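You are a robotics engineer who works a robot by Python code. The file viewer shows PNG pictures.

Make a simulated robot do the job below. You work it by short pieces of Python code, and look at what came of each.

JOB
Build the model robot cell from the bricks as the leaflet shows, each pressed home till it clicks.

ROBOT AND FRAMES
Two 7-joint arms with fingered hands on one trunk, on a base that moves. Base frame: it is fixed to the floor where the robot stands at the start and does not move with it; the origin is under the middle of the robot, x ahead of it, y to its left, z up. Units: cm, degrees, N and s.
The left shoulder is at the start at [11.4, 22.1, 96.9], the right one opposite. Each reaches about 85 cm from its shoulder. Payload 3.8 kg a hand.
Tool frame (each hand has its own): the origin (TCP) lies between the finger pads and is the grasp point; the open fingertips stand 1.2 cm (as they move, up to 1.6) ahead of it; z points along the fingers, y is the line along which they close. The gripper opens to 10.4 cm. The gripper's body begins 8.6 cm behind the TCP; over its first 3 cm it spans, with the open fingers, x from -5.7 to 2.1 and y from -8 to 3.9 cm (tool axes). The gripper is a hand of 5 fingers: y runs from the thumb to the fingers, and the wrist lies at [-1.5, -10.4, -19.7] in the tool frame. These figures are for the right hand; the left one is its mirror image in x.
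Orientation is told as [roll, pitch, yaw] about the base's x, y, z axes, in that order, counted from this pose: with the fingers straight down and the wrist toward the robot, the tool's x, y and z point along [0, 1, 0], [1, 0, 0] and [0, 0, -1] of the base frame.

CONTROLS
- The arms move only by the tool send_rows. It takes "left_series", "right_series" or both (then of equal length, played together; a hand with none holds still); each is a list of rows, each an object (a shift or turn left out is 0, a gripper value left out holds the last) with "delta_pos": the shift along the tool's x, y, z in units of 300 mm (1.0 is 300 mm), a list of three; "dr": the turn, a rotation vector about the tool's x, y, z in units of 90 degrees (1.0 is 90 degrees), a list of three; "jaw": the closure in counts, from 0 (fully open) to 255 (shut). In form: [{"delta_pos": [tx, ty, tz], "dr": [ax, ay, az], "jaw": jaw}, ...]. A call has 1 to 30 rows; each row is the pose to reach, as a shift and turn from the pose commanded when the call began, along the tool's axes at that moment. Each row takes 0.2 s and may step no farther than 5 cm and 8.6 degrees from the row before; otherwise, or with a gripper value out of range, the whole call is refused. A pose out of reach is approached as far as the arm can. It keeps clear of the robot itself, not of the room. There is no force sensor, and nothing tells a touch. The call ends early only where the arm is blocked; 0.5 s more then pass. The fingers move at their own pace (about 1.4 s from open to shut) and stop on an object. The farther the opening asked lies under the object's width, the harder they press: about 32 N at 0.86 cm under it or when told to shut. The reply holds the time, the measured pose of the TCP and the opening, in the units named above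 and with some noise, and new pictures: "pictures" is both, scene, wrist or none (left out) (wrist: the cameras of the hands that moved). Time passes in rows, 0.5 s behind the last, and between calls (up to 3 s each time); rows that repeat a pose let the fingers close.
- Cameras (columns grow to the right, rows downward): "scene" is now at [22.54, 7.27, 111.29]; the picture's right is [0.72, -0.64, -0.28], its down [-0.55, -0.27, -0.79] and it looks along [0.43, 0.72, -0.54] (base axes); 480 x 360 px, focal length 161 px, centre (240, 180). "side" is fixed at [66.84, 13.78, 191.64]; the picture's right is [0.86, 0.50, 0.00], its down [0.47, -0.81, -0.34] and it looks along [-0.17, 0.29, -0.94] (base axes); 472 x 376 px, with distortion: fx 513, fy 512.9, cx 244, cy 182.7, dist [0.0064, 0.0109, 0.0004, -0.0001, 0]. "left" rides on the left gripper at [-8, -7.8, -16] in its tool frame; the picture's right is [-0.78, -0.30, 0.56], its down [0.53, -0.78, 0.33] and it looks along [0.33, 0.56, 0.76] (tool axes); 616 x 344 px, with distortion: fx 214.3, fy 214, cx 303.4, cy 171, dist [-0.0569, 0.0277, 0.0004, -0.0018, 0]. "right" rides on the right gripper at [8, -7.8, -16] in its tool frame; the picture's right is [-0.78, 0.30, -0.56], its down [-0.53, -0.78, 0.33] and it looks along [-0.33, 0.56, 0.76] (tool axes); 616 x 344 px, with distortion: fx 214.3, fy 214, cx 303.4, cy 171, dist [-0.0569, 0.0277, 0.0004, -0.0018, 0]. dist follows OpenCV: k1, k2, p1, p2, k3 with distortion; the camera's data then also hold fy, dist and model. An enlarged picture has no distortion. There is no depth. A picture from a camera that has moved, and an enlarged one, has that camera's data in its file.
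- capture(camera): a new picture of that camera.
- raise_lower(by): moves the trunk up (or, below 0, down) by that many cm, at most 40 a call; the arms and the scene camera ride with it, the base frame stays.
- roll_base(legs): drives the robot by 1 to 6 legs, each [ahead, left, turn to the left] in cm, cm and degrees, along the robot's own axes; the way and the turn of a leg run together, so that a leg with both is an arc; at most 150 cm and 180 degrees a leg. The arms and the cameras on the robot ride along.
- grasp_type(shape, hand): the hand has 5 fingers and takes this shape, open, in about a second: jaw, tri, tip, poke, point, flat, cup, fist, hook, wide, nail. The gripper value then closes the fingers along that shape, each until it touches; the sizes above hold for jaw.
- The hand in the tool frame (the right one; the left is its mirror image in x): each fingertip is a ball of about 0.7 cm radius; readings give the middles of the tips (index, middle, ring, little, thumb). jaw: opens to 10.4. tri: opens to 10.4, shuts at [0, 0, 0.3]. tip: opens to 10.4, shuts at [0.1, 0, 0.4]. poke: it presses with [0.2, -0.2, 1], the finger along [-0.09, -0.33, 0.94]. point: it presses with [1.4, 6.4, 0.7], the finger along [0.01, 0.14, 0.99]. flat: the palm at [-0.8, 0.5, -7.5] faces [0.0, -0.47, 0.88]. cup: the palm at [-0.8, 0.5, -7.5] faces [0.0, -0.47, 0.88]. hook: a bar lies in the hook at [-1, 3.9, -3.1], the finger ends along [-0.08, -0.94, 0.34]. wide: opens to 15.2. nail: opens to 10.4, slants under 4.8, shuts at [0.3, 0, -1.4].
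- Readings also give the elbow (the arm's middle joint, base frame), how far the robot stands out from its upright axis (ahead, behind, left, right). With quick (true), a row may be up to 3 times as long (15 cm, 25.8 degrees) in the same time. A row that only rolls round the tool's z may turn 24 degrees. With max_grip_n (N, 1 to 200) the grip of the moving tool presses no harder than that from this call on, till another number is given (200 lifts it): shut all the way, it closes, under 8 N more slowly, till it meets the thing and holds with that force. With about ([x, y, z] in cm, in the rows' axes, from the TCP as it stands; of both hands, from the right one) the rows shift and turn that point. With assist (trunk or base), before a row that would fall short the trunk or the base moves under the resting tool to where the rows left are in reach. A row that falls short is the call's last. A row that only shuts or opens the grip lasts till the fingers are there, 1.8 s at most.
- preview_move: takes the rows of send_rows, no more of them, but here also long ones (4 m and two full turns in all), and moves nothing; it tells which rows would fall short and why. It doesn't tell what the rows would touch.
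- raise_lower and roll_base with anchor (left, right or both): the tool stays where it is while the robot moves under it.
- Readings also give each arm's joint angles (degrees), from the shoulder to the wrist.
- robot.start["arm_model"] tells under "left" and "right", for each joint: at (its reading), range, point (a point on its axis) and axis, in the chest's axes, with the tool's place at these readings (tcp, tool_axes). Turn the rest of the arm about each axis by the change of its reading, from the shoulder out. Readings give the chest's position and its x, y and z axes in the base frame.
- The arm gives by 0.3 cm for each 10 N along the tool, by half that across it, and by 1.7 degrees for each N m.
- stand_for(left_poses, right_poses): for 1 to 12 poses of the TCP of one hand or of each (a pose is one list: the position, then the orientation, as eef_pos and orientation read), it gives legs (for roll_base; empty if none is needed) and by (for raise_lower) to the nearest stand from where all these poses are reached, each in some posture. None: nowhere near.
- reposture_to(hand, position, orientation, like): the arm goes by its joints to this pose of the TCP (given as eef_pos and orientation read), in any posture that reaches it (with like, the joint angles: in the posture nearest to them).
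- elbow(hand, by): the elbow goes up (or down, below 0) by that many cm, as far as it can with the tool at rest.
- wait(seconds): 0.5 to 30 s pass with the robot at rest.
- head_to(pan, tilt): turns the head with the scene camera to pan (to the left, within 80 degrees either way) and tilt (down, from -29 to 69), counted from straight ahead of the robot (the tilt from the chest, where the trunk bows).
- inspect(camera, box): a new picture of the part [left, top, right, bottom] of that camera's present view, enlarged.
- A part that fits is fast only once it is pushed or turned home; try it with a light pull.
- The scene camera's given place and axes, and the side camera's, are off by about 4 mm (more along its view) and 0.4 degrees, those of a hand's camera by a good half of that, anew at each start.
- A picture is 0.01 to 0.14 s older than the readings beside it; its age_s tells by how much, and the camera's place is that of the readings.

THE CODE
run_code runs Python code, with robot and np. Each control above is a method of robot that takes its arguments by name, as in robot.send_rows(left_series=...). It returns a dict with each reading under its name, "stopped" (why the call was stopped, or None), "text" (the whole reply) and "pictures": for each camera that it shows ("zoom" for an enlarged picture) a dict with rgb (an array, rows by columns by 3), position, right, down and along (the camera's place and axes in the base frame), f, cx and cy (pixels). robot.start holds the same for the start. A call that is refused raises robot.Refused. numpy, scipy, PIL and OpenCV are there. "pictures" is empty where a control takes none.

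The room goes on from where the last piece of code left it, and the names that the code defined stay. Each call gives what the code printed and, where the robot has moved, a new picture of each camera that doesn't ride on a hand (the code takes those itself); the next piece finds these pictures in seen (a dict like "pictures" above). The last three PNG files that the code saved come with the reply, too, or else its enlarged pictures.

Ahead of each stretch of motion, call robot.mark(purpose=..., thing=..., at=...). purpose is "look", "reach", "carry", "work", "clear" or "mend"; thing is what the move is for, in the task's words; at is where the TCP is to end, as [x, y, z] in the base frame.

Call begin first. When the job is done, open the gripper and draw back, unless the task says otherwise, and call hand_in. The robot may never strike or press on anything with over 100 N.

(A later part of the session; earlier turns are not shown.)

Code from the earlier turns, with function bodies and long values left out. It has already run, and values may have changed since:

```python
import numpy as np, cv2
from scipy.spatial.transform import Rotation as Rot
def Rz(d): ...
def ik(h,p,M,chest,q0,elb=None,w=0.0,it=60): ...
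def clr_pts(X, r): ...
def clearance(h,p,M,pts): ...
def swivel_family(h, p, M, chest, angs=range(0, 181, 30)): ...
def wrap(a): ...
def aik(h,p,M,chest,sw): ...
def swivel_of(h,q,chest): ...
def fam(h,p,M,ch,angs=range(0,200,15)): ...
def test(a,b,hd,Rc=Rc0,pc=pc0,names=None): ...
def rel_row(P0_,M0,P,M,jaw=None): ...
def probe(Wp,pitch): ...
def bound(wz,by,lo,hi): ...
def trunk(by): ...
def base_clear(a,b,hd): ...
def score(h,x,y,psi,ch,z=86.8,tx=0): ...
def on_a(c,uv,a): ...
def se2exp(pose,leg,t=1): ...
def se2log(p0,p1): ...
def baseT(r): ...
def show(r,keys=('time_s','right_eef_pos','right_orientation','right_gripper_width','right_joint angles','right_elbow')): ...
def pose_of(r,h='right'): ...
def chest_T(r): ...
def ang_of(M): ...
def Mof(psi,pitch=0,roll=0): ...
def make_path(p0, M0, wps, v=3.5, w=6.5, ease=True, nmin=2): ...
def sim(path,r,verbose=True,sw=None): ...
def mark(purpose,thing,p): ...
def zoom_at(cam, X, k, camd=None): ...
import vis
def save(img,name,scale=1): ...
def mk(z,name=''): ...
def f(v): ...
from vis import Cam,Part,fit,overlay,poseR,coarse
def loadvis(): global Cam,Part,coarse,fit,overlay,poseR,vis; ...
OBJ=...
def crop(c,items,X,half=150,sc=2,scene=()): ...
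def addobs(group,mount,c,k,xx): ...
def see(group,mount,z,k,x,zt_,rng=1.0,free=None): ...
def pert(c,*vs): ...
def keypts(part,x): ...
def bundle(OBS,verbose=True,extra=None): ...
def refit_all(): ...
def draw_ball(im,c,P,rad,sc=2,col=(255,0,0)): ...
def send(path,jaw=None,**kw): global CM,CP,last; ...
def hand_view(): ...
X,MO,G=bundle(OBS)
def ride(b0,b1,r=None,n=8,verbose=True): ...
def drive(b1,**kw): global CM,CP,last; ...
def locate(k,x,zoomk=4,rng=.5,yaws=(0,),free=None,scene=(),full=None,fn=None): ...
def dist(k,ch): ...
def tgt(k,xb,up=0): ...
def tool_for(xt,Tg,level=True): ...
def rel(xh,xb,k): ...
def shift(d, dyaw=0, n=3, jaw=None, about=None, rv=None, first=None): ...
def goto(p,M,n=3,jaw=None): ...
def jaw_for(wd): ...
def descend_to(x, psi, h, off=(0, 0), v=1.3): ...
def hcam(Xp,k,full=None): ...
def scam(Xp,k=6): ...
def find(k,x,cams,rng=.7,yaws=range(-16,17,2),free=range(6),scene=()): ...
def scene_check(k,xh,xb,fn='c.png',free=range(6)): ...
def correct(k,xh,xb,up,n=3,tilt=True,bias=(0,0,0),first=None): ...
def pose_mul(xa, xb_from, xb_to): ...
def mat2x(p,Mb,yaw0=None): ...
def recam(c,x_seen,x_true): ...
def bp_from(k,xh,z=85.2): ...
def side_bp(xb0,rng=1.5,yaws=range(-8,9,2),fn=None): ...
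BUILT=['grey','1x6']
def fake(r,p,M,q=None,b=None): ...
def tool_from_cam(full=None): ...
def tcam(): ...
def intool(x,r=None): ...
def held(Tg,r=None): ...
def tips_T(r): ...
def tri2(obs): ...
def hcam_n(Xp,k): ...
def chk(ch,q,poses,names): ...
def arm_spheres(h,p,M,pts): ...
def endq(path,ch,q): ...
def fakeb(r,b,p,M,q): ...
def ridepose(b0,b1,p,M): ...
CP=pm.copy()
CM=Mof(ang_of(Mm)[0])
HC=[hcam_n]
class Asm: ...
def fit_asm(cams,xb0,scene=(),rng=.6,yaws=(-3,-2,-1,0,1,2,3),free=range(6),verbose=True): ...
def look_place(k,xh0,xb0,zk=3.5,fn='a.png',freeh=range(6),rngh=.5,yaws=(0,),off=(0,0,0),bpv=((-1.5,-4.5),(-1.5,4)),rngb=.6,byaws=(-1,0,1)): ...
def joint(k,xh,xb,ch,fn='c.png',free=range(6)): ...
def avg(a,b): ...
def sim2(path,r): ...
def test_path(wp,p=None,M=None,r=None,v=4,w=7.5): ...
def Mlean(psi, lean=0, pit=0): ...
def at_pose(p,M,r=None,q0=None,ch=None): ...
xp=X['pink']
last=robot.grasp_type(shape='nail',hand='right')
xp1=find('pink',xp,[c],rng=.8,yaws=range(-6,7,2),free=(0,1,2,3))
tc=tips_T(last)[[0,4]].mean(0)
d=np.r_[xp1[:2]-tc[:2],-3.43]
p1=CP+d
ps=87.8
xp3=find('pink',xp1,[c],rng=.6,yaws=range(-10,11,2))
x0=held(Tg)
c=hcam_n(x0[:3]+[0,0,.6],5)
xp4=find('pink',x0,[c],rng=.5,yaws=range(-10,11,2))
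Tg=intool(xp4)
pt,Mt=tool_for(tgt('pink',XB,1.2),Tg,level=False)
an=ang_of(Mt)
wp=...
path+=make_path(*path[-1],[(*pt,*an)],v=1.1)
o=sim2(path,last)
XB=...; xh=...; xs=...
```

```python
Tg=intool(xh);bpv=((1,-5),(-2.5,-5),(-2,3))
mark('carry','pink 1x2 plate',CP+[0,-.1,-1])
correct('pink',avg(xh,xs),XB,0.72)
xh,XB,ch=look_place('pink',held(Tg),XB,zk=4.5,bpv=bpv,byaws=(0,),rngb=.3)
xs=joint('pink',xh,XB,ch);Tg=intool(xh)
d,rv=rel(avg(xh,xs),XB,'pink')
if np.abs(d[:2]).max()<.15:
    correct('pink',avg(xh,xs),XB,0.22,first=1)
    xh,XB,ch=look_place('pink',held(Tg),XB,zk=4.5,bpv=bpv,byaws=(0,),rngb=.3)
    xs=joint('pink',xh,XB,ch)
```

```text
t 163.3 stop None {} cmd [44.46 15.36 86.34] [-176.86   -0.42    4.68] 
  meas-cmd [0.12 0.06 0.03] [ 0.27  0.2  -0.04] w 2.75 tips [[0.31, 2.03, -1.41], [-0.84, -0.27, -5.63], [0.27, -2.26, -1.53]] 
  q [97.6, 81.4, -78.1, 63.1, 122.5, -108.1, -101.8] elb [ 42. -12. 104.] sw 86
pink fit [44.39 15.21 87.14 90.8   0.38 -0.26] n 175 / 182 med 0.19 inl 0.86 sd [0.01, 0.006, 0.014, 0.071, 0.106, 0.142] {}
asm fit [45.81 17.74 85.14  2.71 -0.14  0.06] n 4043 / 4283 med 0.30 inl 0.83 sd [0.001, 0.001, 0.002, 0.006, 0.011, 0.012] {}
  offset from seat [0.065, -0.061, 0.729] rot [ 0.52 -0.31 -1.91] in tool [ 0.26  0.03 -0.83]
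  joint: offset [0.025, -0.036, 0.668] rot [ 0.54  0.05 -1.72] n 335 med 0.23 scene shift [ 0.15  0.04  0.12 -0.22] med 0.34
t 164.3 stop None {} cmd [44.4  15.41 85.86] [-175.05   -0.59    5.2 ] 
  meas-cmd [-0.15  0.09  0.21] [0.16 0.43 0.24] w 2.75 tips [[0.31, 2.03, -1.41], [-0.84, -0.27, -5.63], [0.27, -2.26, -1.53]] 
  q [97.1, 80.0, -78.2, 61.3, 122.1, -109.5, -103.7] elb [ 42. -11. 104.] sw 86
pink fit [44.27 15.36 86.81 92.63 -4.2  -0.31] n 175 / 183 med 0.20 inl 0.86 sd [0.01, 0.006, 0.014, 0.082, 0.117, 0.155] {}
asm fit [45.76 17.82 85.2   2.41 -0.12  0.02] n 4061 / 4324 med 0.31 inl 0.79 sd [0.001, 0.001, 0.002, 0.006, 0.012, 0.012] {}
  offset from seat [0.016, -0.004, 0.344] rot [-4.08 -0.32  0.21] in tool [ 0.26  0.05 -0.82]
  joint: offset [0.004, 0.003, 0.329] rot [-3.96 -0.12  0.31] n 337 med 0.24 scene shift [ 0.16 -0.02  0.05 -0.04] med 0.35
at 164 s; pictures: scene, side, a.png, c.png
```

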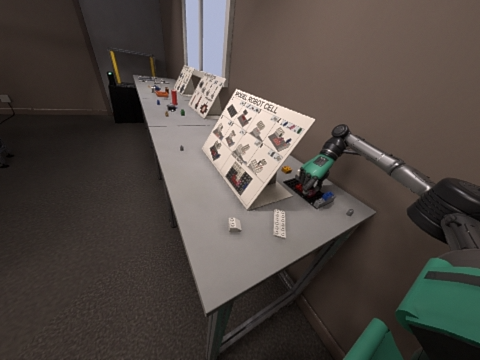

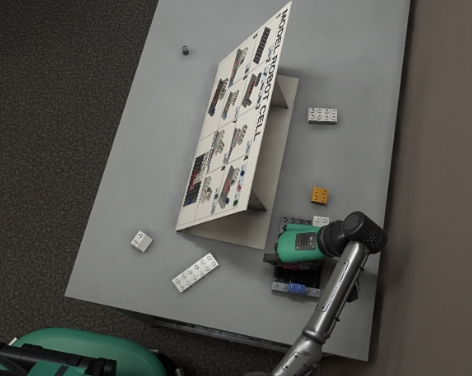

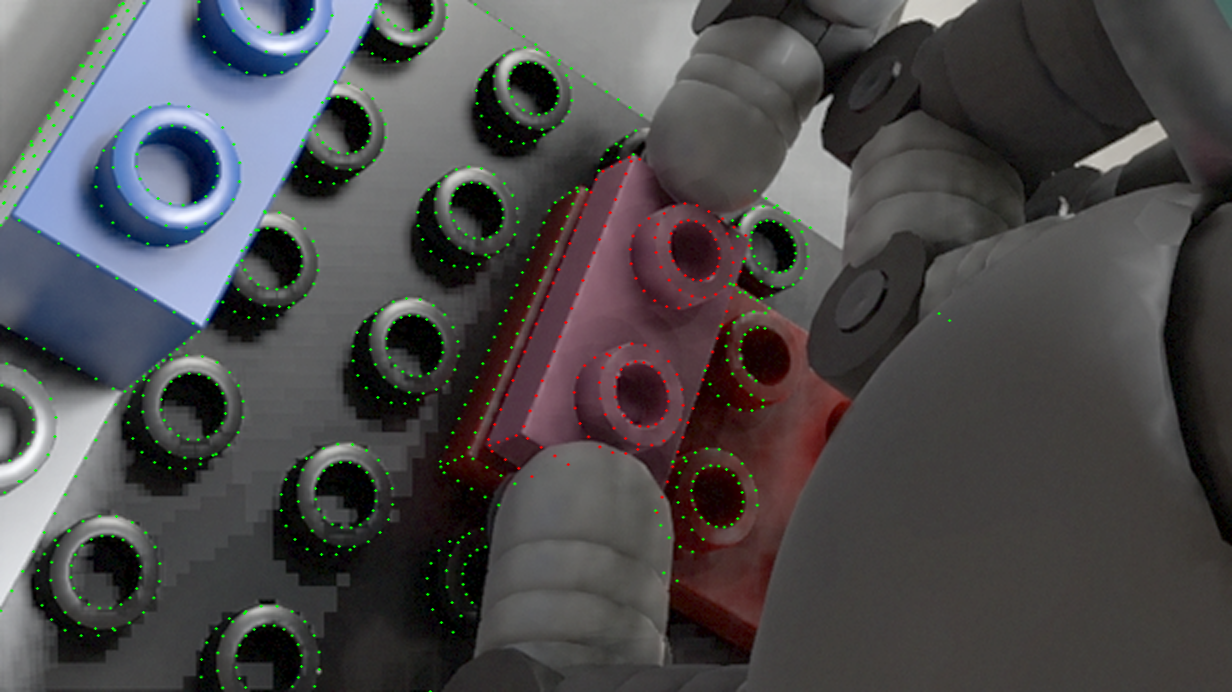

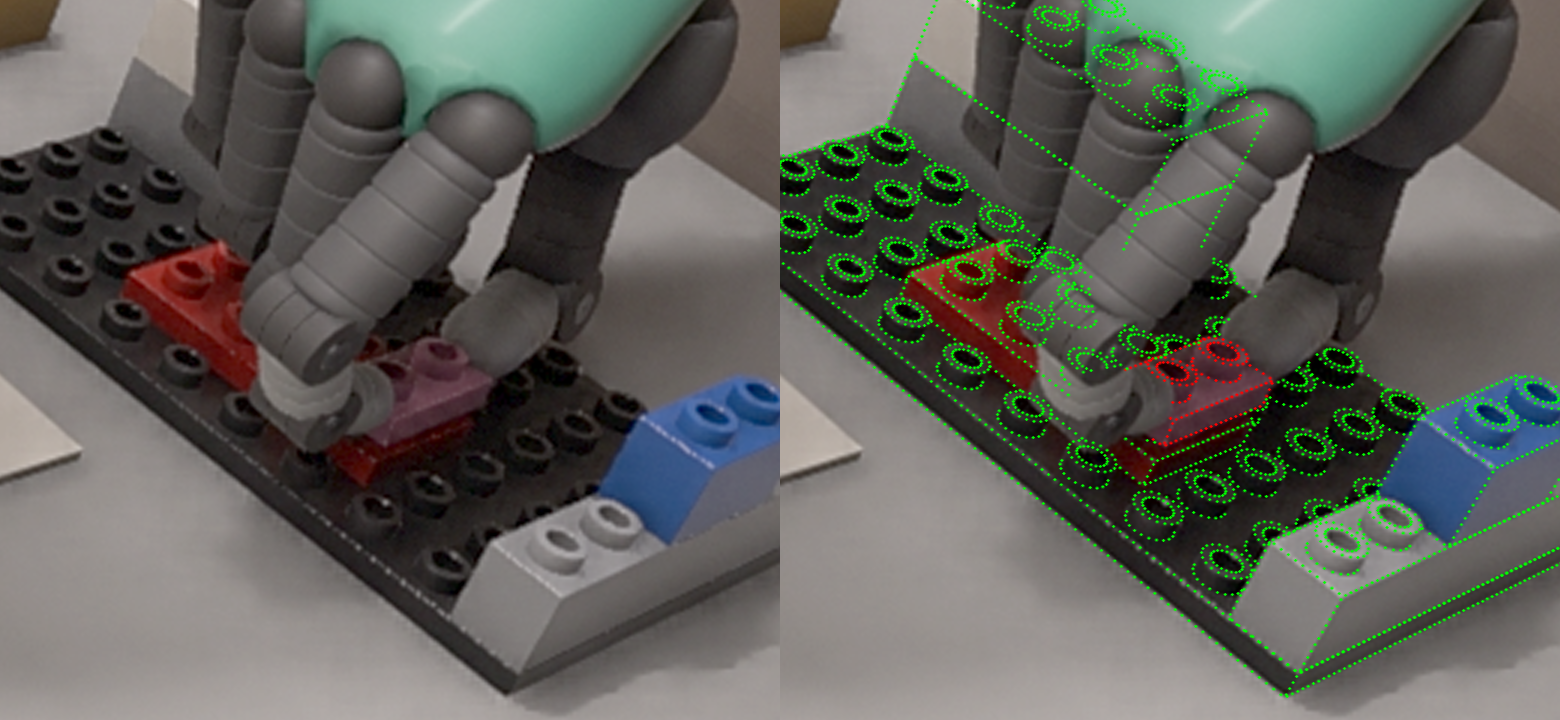

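```python
mark('work','pink 1x2 plate',CP+[0,0,-.35])
about=xh[:3]+(CP-pose_of(last)[0])
Q=Rot.from_rotvec([4.3,0,0],degrees=True).as_matrix()
p1=about+Q@(CP-about)+[0,0,-.1];M1=Q@CM
path=goto(p1,M1,2)+[(p1+[0,0,-.3*i],M1) for i in (1,2,2.7)]
send(path,jaw=255,max_grip_n=12)
xh,XB,ch=look_place('pink',tgt('pink',XB,.1),XB,zk=4.5,yaws=(-2,0,2),bpv=bpv,byaws=(-1,0,1),rngb=.4)
xs=joint('pink',xh,XB,ch)
```

```text
t 165.5 stop None {} cmd [44.4  15.46 84.96] [-175.02   -0.22    0.91] 
  meas-cmd [-0.07 -0.06  0.59] [0.17 0.5  0.11] w 2.79 tips [[0.17, 2.05, -1.57], [-0.74, -0.36, -5.81], [0.27, -2.26, -1.53]] 
  q [95.7, 83.2, -77.7, 65.3, 123.7, -105.1, -105.8] elb [ 43. -12. 104.] sw 87
pink fit [44.51 15.2  86.71 92.35 -0.25 -0.98] n 177 / 186 med 0.16 inl 0.88 sd [0.008, 0.005, 0.011, 0.063, 0.084, 0.102] {}
asm fit [45.89 17.74 85.27  2.45 -0.15  0.  ] n 3675 / 3857 med 0.32 inl 0.83 sd [0.001, 0.001, 0.002, 0.006, 0.011, 0.012] {}
  offset from seat [0.108, -0.08, 0.172] rot [-0.1  -0.99 -0.1 ] in tool [ 0.3  -0.06 -1.09]
  joint: offset [0.071, -0.052, 0.117] rot [ 0.02 -0.74  0.06] n 320 med 0.33 scene shift [ 0.03  0.03 -0.02 -0.06] med 0.34
at 166 s; pictures: scene, side, a.png, c.png
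```

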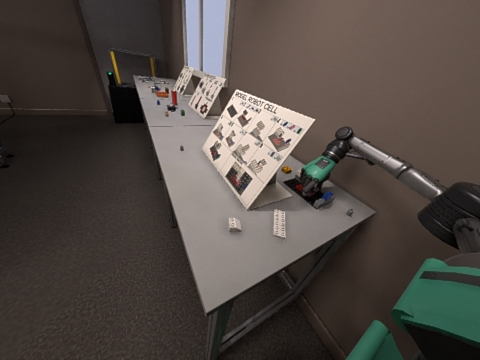

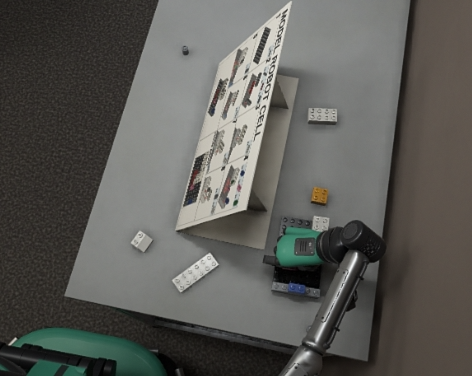

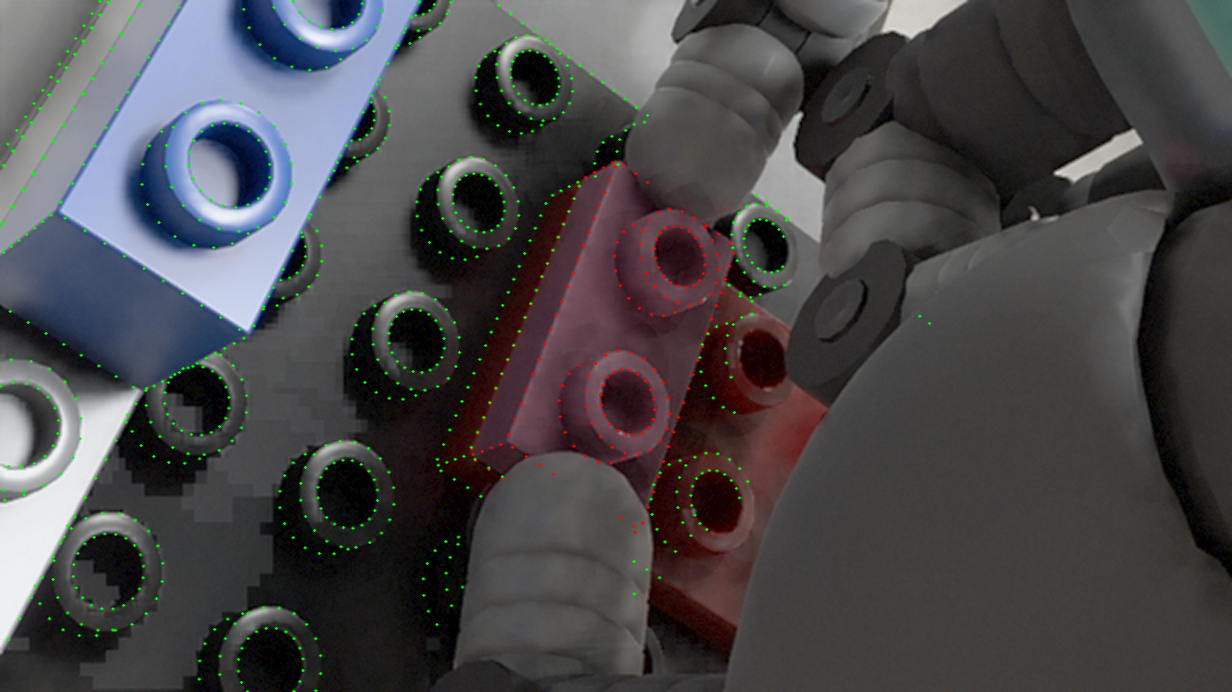

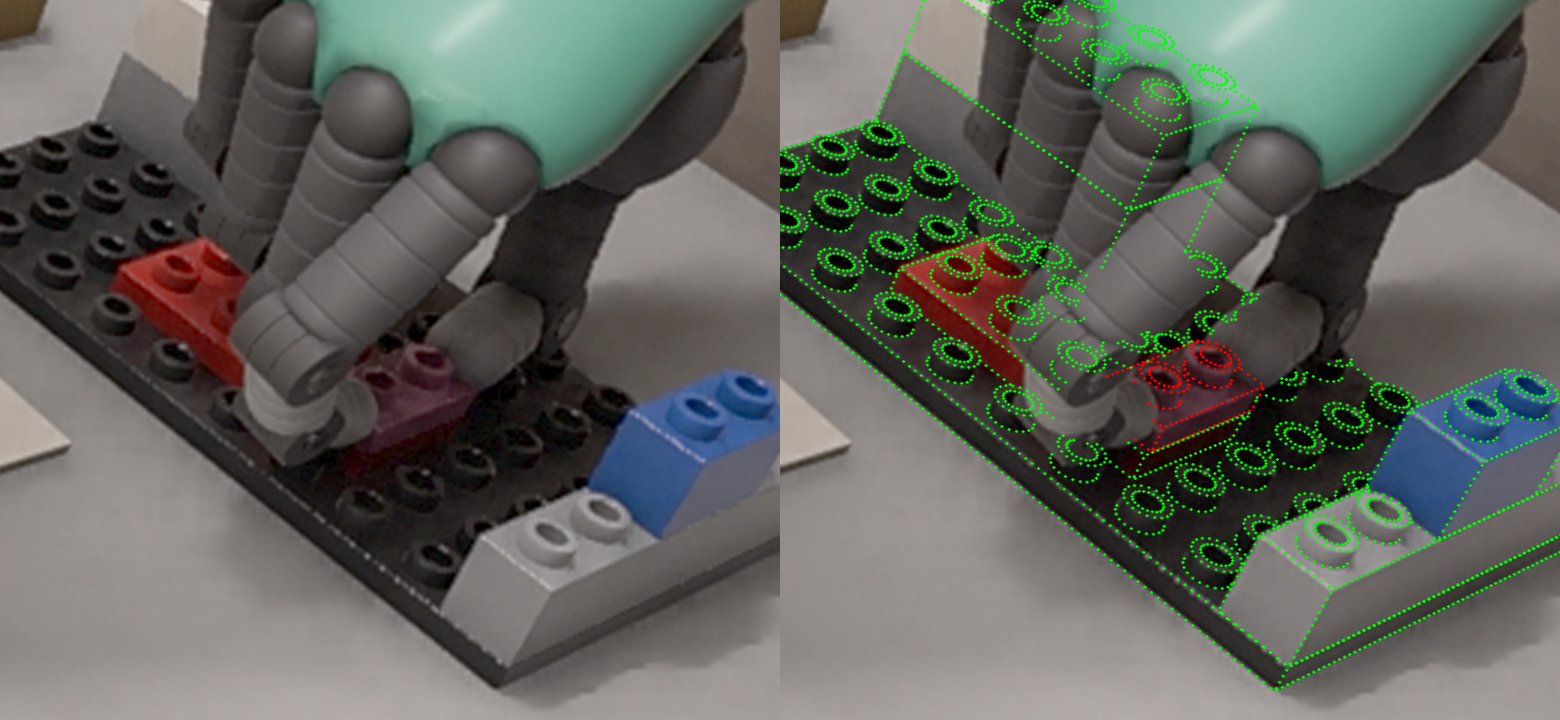

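```python
def seat_z(k,xb,cams,zs=(0,.1,.2,.3)):
    out=[]
    for z in zs:
        x,info=fit(cams,OBJ[k][0],tgt(k,xb,z),free=(2,4,5),scene=[(Asm([j for j in BUILT if j!=k]),xb)],ws=(.1,.07,.05),verbose=False)
        d,rv=rel(x,xb,k);out.append((round(info['med'],2),info['n'],round(d[2],3),rv[:2].round(2).tolist()))
    print(k,'height (fit from several starts)',out);return x
x=seat_z('pink',XB,[ch])
c=hcam_n(tgt('pink',XB)[:3]+[0,-.5,.3],6)
im=(255*np.clip(c.rgb/110.,0,1)**.8).astype(np.uint8);save(im,'a.png',2)
c=scam(tgt('pink',XB)[:3],6)
im=(255*np.clip(c.rgb/110.,0,1)**.8).astype(np.uint8);save(im[90:270,150:390],'b.png',5)
```

```text
pink height (fit from several starts) [(np.float64(0.34), 172, np.float64(0.015), [0.04, -0.31]), (np.float64(0.34), 172, np.float64(0.015), [0.05, -0.31]), (np.float64(0.34), 172, np.float64(0.015), [0.07, -0.31]), (np.float64(0.72), 127, np.float64(0.271), [2.36, 0.04])]
at 166 s; pictures: a.png, b.png
```

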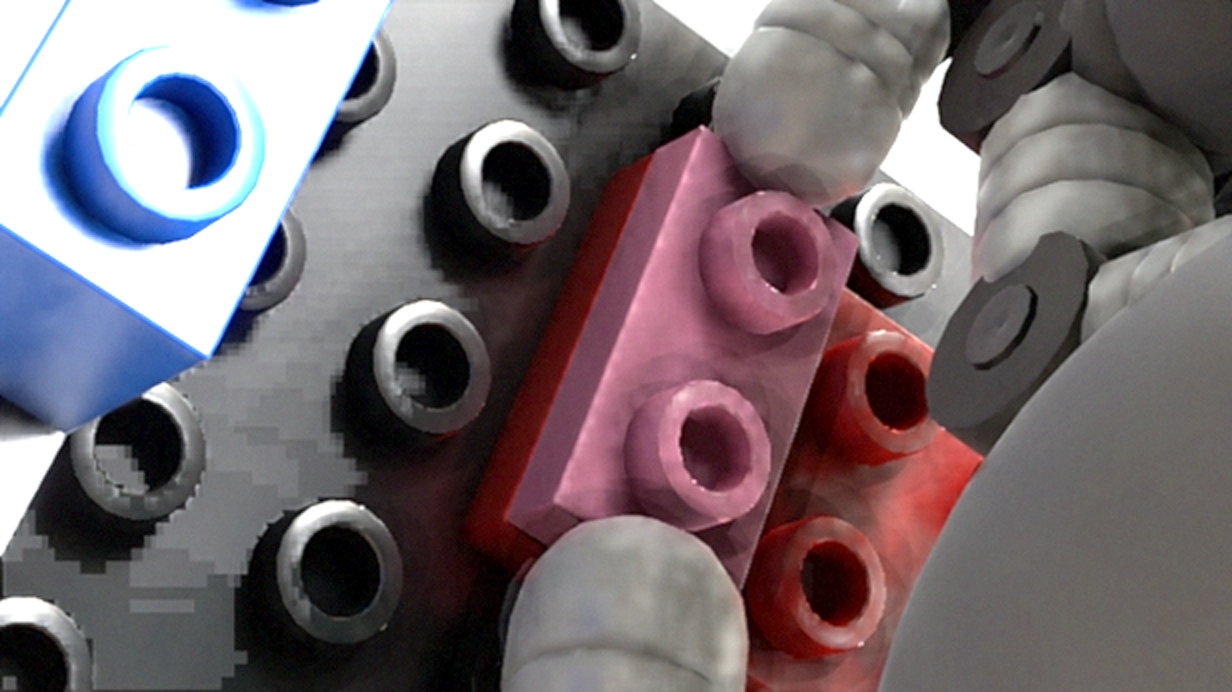

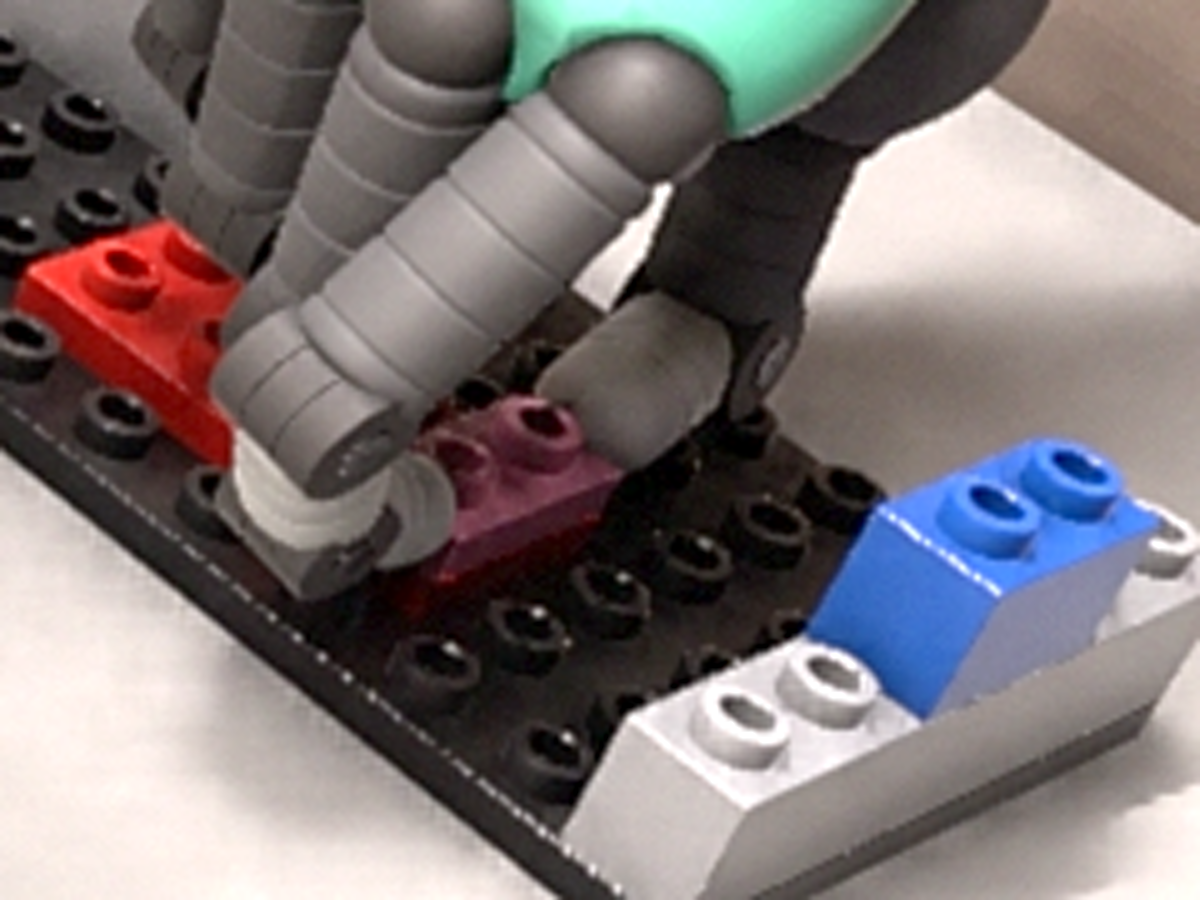

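```python
pm,Mm=pose_of(last)
mark('work','pink 1x2 plate',pm+[0,0,.25])
path=[(CP+[0,0,-.3],CM),(CP+[0,0,-.3],CM)]
pe=np.array([CP[0],CP[1],pm[2]+.38])
path+=goto(pe,CM,3)
send(path)
xh,XB2,ch=look_place('pink',tgt('pink',XB,.15),XB,zk=4.5,yaws=(-2,0,2),bpv=bpv,byaws=(-1,0,1),rngb=.4)
x=seat_z('pink',XB2,[ch],zs=(0,.1))
c=hcam_n(tgt('pink',XB)[:3]+[0,-.5,.3],6)
im=(255*np.clip(c.rgb/110.,0,1)**.8).astype(np.uint8);save(im,'a.png',2)
c=scam(tgt('pink',XB)[:3],6)
im=(255*np.clip(c.rgb/110.,0,1)**.8).astype(np.uint8);save(im[90:270,150:390],'b.png',5)
```

```text
t 167.0 stop None {} cmd [44.4  15.46 85.93] [-175.02   -0.22    0.91] 
  meas-cmd [-0.01  0.06  0.16] [-0.13  0.47  0.12] w 2.69 tips [[0.24, 2.04, -1.44], [-0.74, -0.36, -5.81], [0.36, -2.17, -1.45]] 
  q [95.9, 83.1, -77.1, 65.3, 123.4, -106.0, -105.2] elb [ 43. -12. 104.] sw 86
pink fit [44.62 15.24 86.95 92.39 -0.23  1.53] n 171 / 183 med 0.21 inl 0.89 sd [0.011, 0.007, 0.015, 0.086, 0.117, 0.15] {}
asm fit [46.17 17.81 85.37  2.02 -0.05  0.2 ] n 2932 / 3974 med 0.59 inl 0.58 sd [0.004, 0.002, 0.006, 0.022, 0.027, 0.038] {}
  offset from seat [-0.049, -0.11, 0.313] rot [-0.18  1.33  0.37] in tool [ 0.28 -0.07 -0.95]
pink height (fit from several starts) [(np.float64(0.57), 136, np.float64(0.094), [0.68, 1.66]), (np.float64(0.62), 136, np.float64(0.096), [0.72, 1.55])]
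at 167 s; pictures: scene, side, a.png, b.png
```

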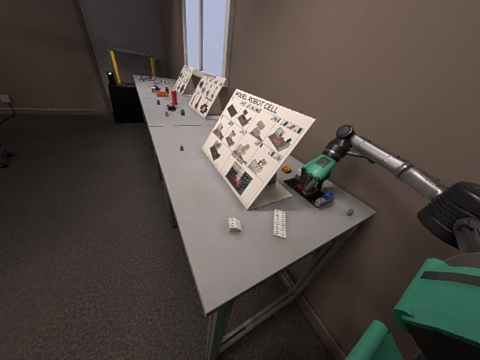

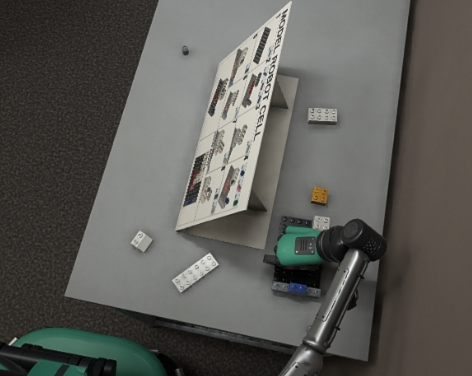

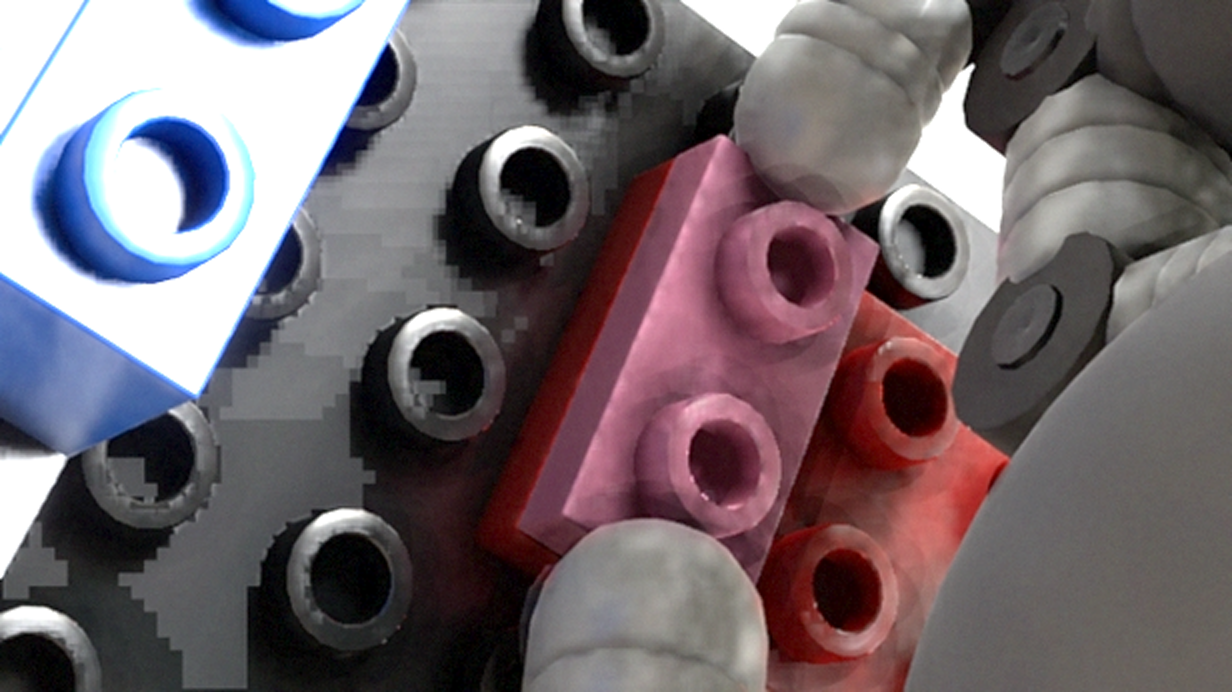

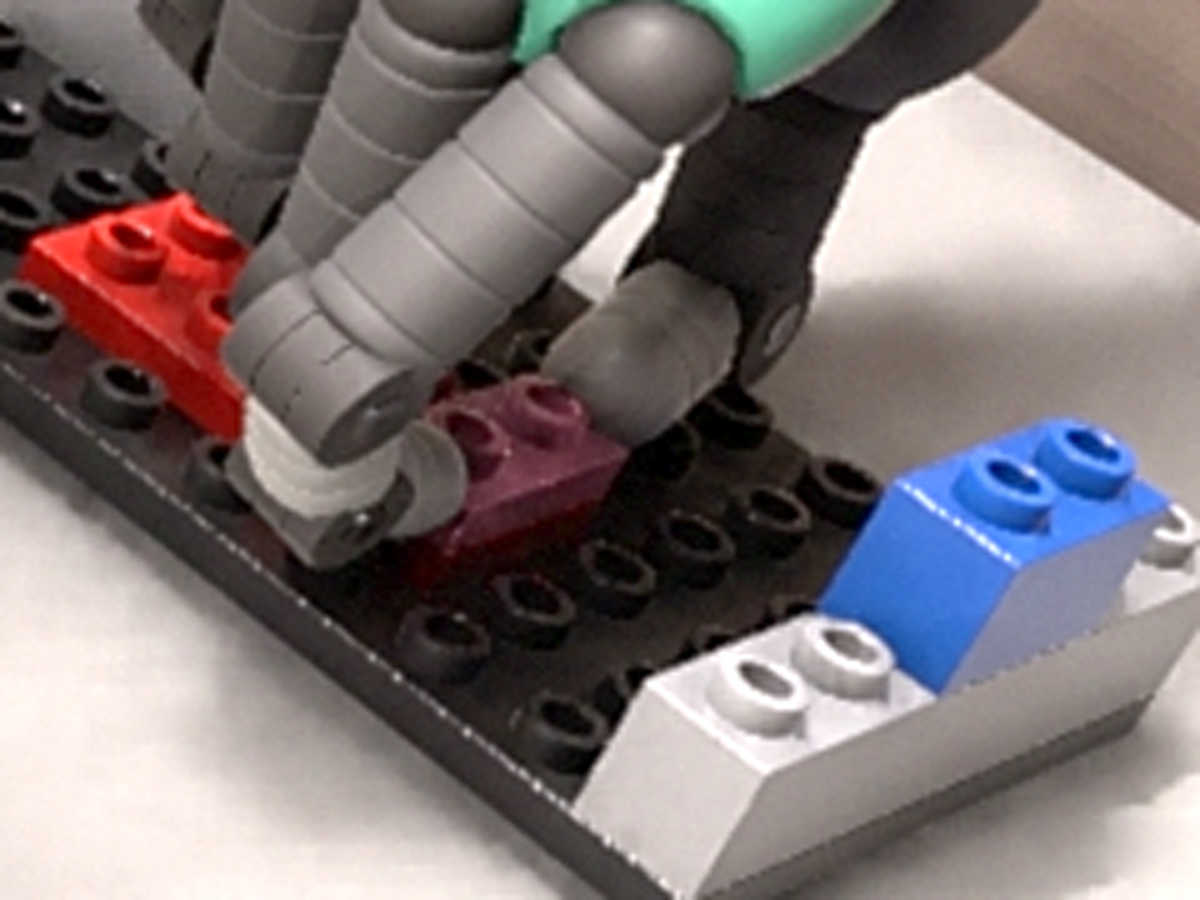

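```python
cb=[ch]+[hcam_n(XB[:3]+[dx,dy,1],3.5) for dx,dy in bpv]
A=Asm(BUILT)
for ty in (1.5,2.5):
    x0=np.r_[XB[:2],XB[2]+.2,XB[3],0,ty]
    x0=coarse(cb,A,x0,rng=.3,step=.075,yaws=(-.5,0,.5),scene=[(OBJ['pink'][0],xh)])
    xb2,info=fit(cb,A,x0,free=range(6),ws=(.15,.12,.1,.07,.06,.05),scene=[(OBJ['pink'][0],xh)])
x=seat_z('pink',xb2,[ch],zs=(0,.1))
```

```text
fit [45.95 17.78 85.46  2.6  -0.16  2.56] n 3744 / 3932 med 0.31 inl 0.84 sd [0.001, 0.001, 0.002, 0.006, 0.01, 0.012] {}
 fit [45.95 17.78 85.46  2.6  -0.16  2.56] n 3744 / 3932 med 0.31 inl 0.84 sd [0.001, 0.001, 0.002, 0.006, 0.01, 0.012] {}
pink height (fit from several starts) [(np.float64(0.35), 171, np.float64(0.019), [0.15, -0.28]), (np.float64(0.33), 170, np.float64(0.024), [0.3, -0.36])]
at 167 s; pictures: 709_zoom.png, 711_zoom.png, 713_zoom.png
```

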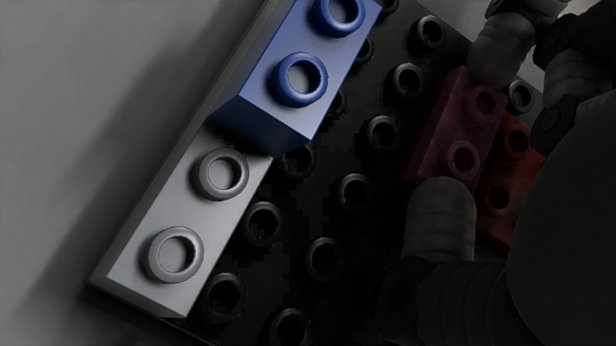

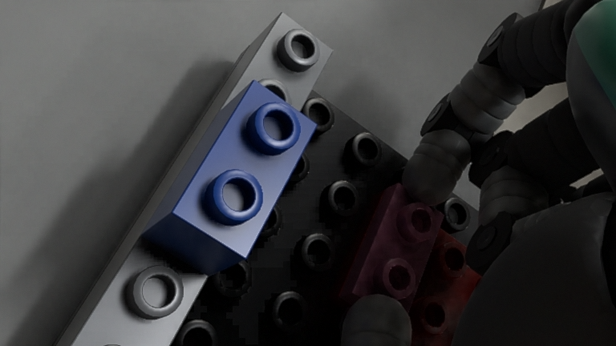

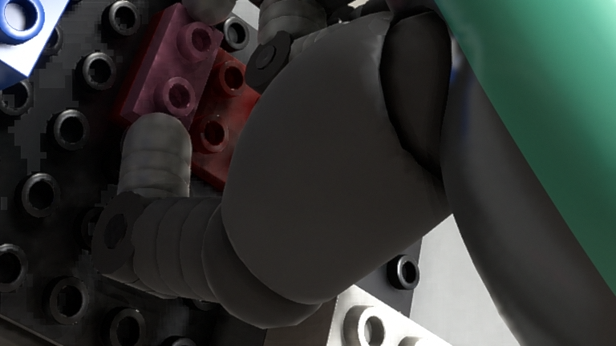

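```python
BUILT.append('pink');XB=np.r_[45.9,17.78,85.2,2.55,0,0]
xg=X['green'];Mg=Mlean(100,15);pg=xg[:3]+[0,0,1.3]-Mg@[0,.18,.37];print(pg)
mark('clear','pink 1x2 plate',CP+[0,0,6])
p1=CP+[0,0,-.28]
send([(p1,CM),(p1,CM)],jaw=[255,158])
path=make_path(CP,CM,[(CP[0],CP[1],89.5,184),(45.3,16.8,93.2,165,0,-2)],v=2.6);print(sim2(path,last))
pathB=make_path(*path[-1],[(48.5,20,94,130,0,-8),(54.5,24,93.3,103,0,-14),(pg[0]-.25,pg[1],91.8,100,0,-15),(pg[0],pg[1],pg[2]+3.7,100,0,-15)],v=3,w=7.5)
o=sim2(path+pathB,last);print(len(pathB),o)
send(path)
if o[0][0]>1.3:
    mark('reach','green round brick',pg)
    last=robot.grasp_type(shape='tri',hand='right');HC[0]=hcam
    jl=list(np.linspace(30,jaw_for(3.4),6));jl+=[jl[-1]]*(len(pathB)-6)
    send(pathB,jaw=jl,max_grip_n=200)
    c=hcam(xg[:3]+[0,0,1.2],6);cs=scam(xg[:3]+[0,0,1])
    xg1=find('green',xg,[c],rng=.8,yaws=(0,),free=(0,1,2))
    xg2=find('green',xg,[c],rng=.8,yaws=(0,),free=(0,1))
    print(tips_T(last)[[0,1,4]])
    save(overlay(c,[(OBJ['green'][0],xg1)]),'a.png');save(hand_view()['rgb'],'b.png',2)
```

```text
[58.52 25.2  86.88]
t 168.6 stop None {} cmd [44.4  15.46 85.65] [-175.02   -0.22    0.91] 
  meas-cmd [-0.1   0.14  0.04] [-0.03  0.48  0.12] w 4.03 tips [[0.09, 2.71, -1.38], [-0.75, -0.45, -4.78], [0.24, -2.85, -1.51]] 
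  q [95.6, 83.1, -77.2, 65.2, 123.4, -105.6, -105.5] elb [ 43. -12. 104.] sw 87
(array([ 4.4, 15. ,  7.1]), array([  97.,   83.,  -76.,   66.,  122., -109., -104.]), array([ 103.,   87.,  -72.,   69.,  123., -101.,  -85.]), np.float64(0.02))
12 (array([ 1.6, 15. ,  7.1]), array([  97.,   83.,  -76.,   66.,   92., -109., -104.]), array([103.,  96., -71.,  82., 123., -60., -32.]), np.float64(0.02))
t 170.6 stop None {} cmd [45.3 16.8 93.2] [165.   0.  -2.] 
  meas-cmd [ 0.06 -0.02 -0.05] [-0.24  0.27  0.1 ] w 4.03 tips [[0.09, 2.71, -1.38], [-0.79, -0.36, -4.72], [0.24, -2.85, -1.51]] 
  q [100.6, 87.2, -69.8, 68.6, 122.2, -101.6, -84.6] elb [ 43. -15. 105.] sw 77
t 174.4 stop None {} cmd [58.52 25.2  90.58] [100.   0. -15.] 
  meas-cmd [-0.03  0.17 -0.05] [-0.2   0.57 -0.  ] w 3.17 tips [[0.91, 2.3, 0.39], [-0.87, 2.25, 0.42], [0.06, -2.27, 0.28]] 
  q [93.3, 89.0, -66.8, 68.2, 93.9, -61.4, -35.9] elb [ 44. -15. 105.] sw 81
green fit [58.44 25.58 84.98  0.    0.    0.  ] n 163 / 163 med 0.36 inl 0.78 sd [0.015, 0.015, 0.026] {}
green fit [58.29 25.44 85.22  0.    0.    0.  ] n 163 / 163 med 0.49 inl 0.58 sd [0.003, 0.003] {}
[[57.28 27.44 89.89]
 [58.99 27.7  90.3 ]
 [58.86 23.08 90.2 ]]
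at 174 s; pictures: scene, side, a.png, b.png
```

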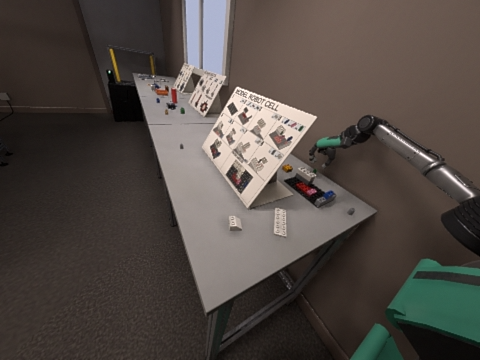

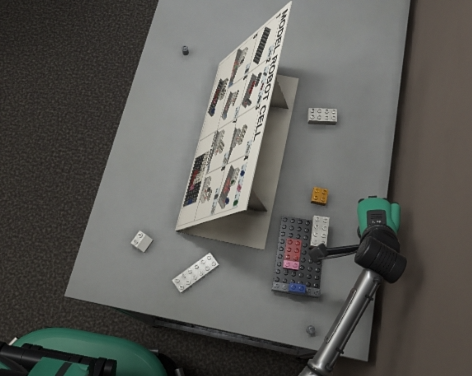

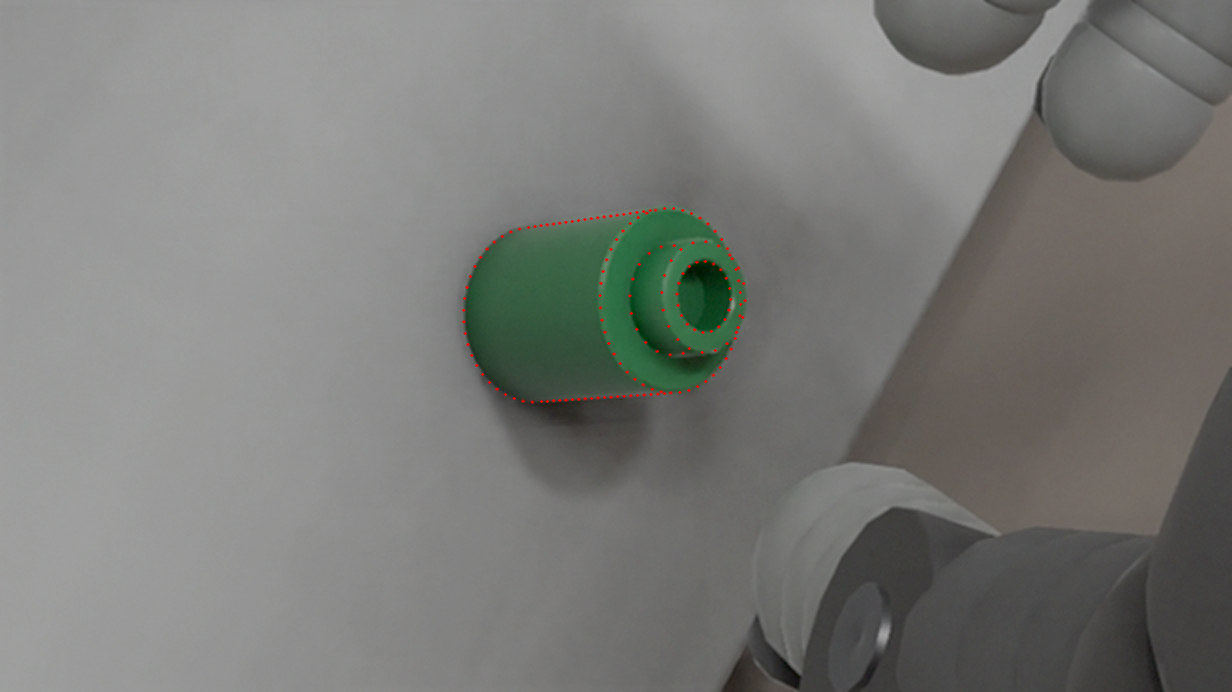

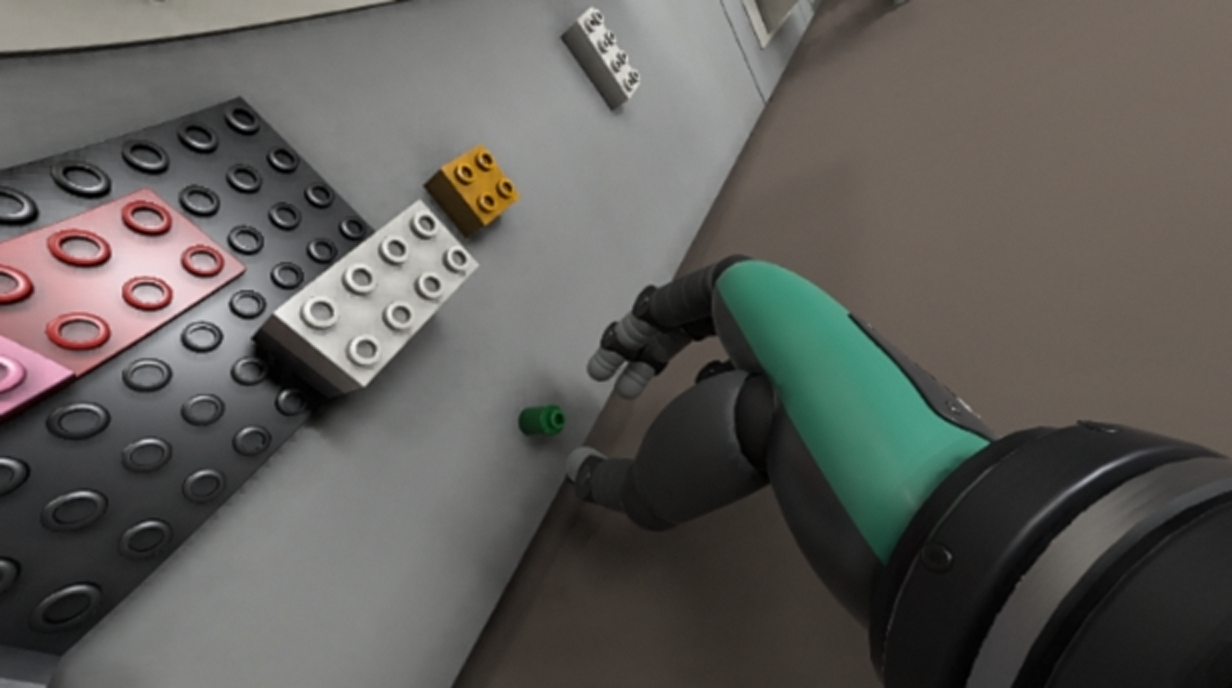

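```python
cb=[hcam(XB[:3]+[3,4,3],3),hcam(XB[:3]+[0,0,1],3)]
xb2,info=fit_asm(cb,XB,rng=.5,yaws=(-1,0,1))
xo,_=locate('orange',X['orange'],zoomk=6,rng=.5)
cs=[hcam(xg[:3]+[0,0,1.2],6) for i in range(3)]
print([c.pos for c in cs],tcam()[0],pose_of(last)[0],CP)
for z in (85.0,85.1,85.2):
    x0=xg1.copy();x0[:3]=cs[0].pos+(xg1[:3]-cs[0].pos)*(z-cs[0].pos[2])/(xg1[2]-cs[0].pos[2])
    x,info=fit(cs,OBJ['green'][0],x0,free=(0,1),ws=(.1,.07,.05))
print(vis.D)
```

```text
asm fit [45.72 17.99 85.2   2.82  0.07  0.12] n 2700 / 2712 med 0.30 inl 0.77 sd [0.001, 0.001, 0.002, 0.009, 0.014, 0.015] {}
orange fit [47.7  31.53 85.2  -0.47  0.    0.  ] n 324 / 327 med 0.24 inl 0.92 sd [0.001, 0.006, 0.007, 0.031] {}
[array([ 48.26,  15.52, 103.87]), array([ 48.26,  15.52, 103.87]), array([ 48.26,  15.52, 103.87])] [58.45 25.31 90.49] [58.48 25.37 90.53] [58.52 25.2  90.58]
 fit [58.42 25.57 85.    0.    0.    0.  ] n 488 / 489 med 0.37 inl 0.77 sd [0.001, 0.001] {}
 fit [58.37 25.51 85.1   0.    0.    0.  ] n 489 / 489 med 0.44 inl 0.69 sd [0.002, 0.001] {}
 fit [58.3  25.45 85.2   0.    0.    0.  ] n 489 / 489 med 0.51 inl 0.61 sd [0.002, 0.002] {}
{'P': 1.6, 'ro': 0.46, 'ri': 0.295, 'hs': 0.415, 'gap': 0.025, 'hb': 1.91, 'hp': 0.62, 'rr': 0.775, 'lip': 0.68}
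at 174 s; pictures: 732_zoom.png, 734_zoom.png, 736_zoom.png
```

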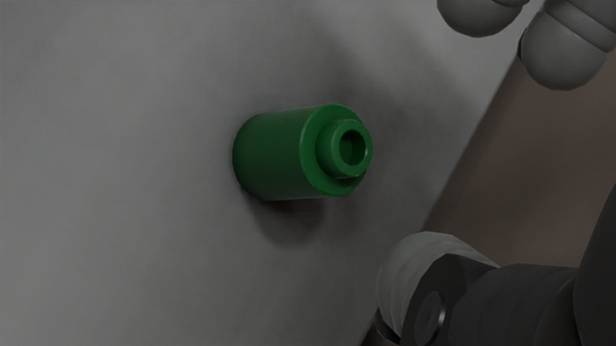

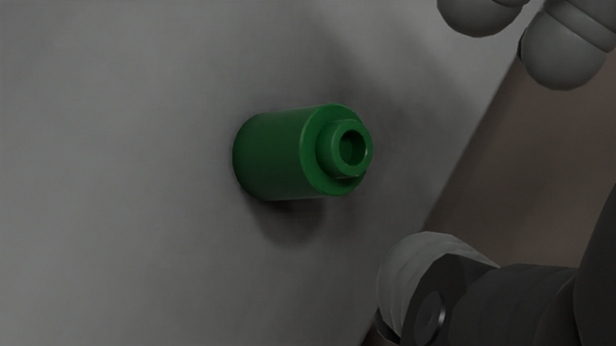

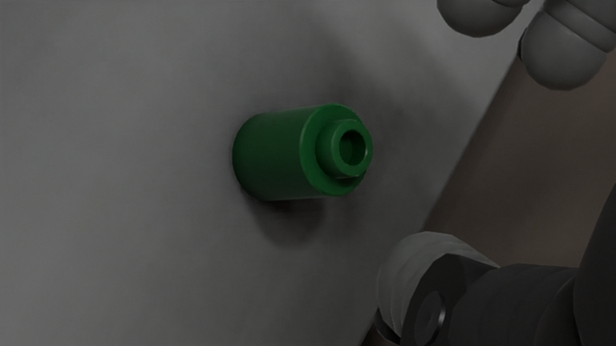

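```python
import os
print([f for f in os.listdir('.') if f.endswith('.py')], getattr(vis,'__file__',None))
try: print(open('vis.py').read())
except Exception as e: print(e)
xg2=np.array([58.3,25.45,85.2,0,0,0])
x,info=fit(cs,OBJ['green'][0],xg2,free=(0,1),ws=(.1,.07,.05,.05),dfree=('rr','lip'))
x,info=fit(cs,OBJ['green'][0],xg2,free=(0,1),ws=(.1,.07,.05,.05),dfree=('rr','lip','ro','ri','hs','hb'))
im=(255*np.clip(np.mean([c.rgb for c in cs],0)/130.,0,1)**.7).astype(np.uint8);save(im[70:240,190:420],'a.png',6)
```

```text
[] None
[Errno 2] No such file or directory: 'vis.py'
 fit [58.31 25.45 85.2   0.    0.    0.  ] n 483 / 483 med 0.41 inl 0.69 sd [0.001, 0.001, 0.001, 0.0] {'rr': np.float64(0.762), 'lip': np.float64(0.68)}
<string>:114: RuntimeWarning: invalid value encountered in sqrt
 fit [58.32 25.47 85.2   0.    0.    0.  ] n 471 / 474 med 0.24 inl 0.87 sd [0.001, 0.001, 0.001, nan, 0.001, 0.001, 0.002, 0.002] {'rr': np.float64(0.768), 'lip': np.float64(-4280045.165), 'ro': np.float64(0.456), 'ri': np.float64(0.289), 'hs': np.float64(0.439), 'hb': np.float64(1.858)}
at 174 s; pictures: a.png
```

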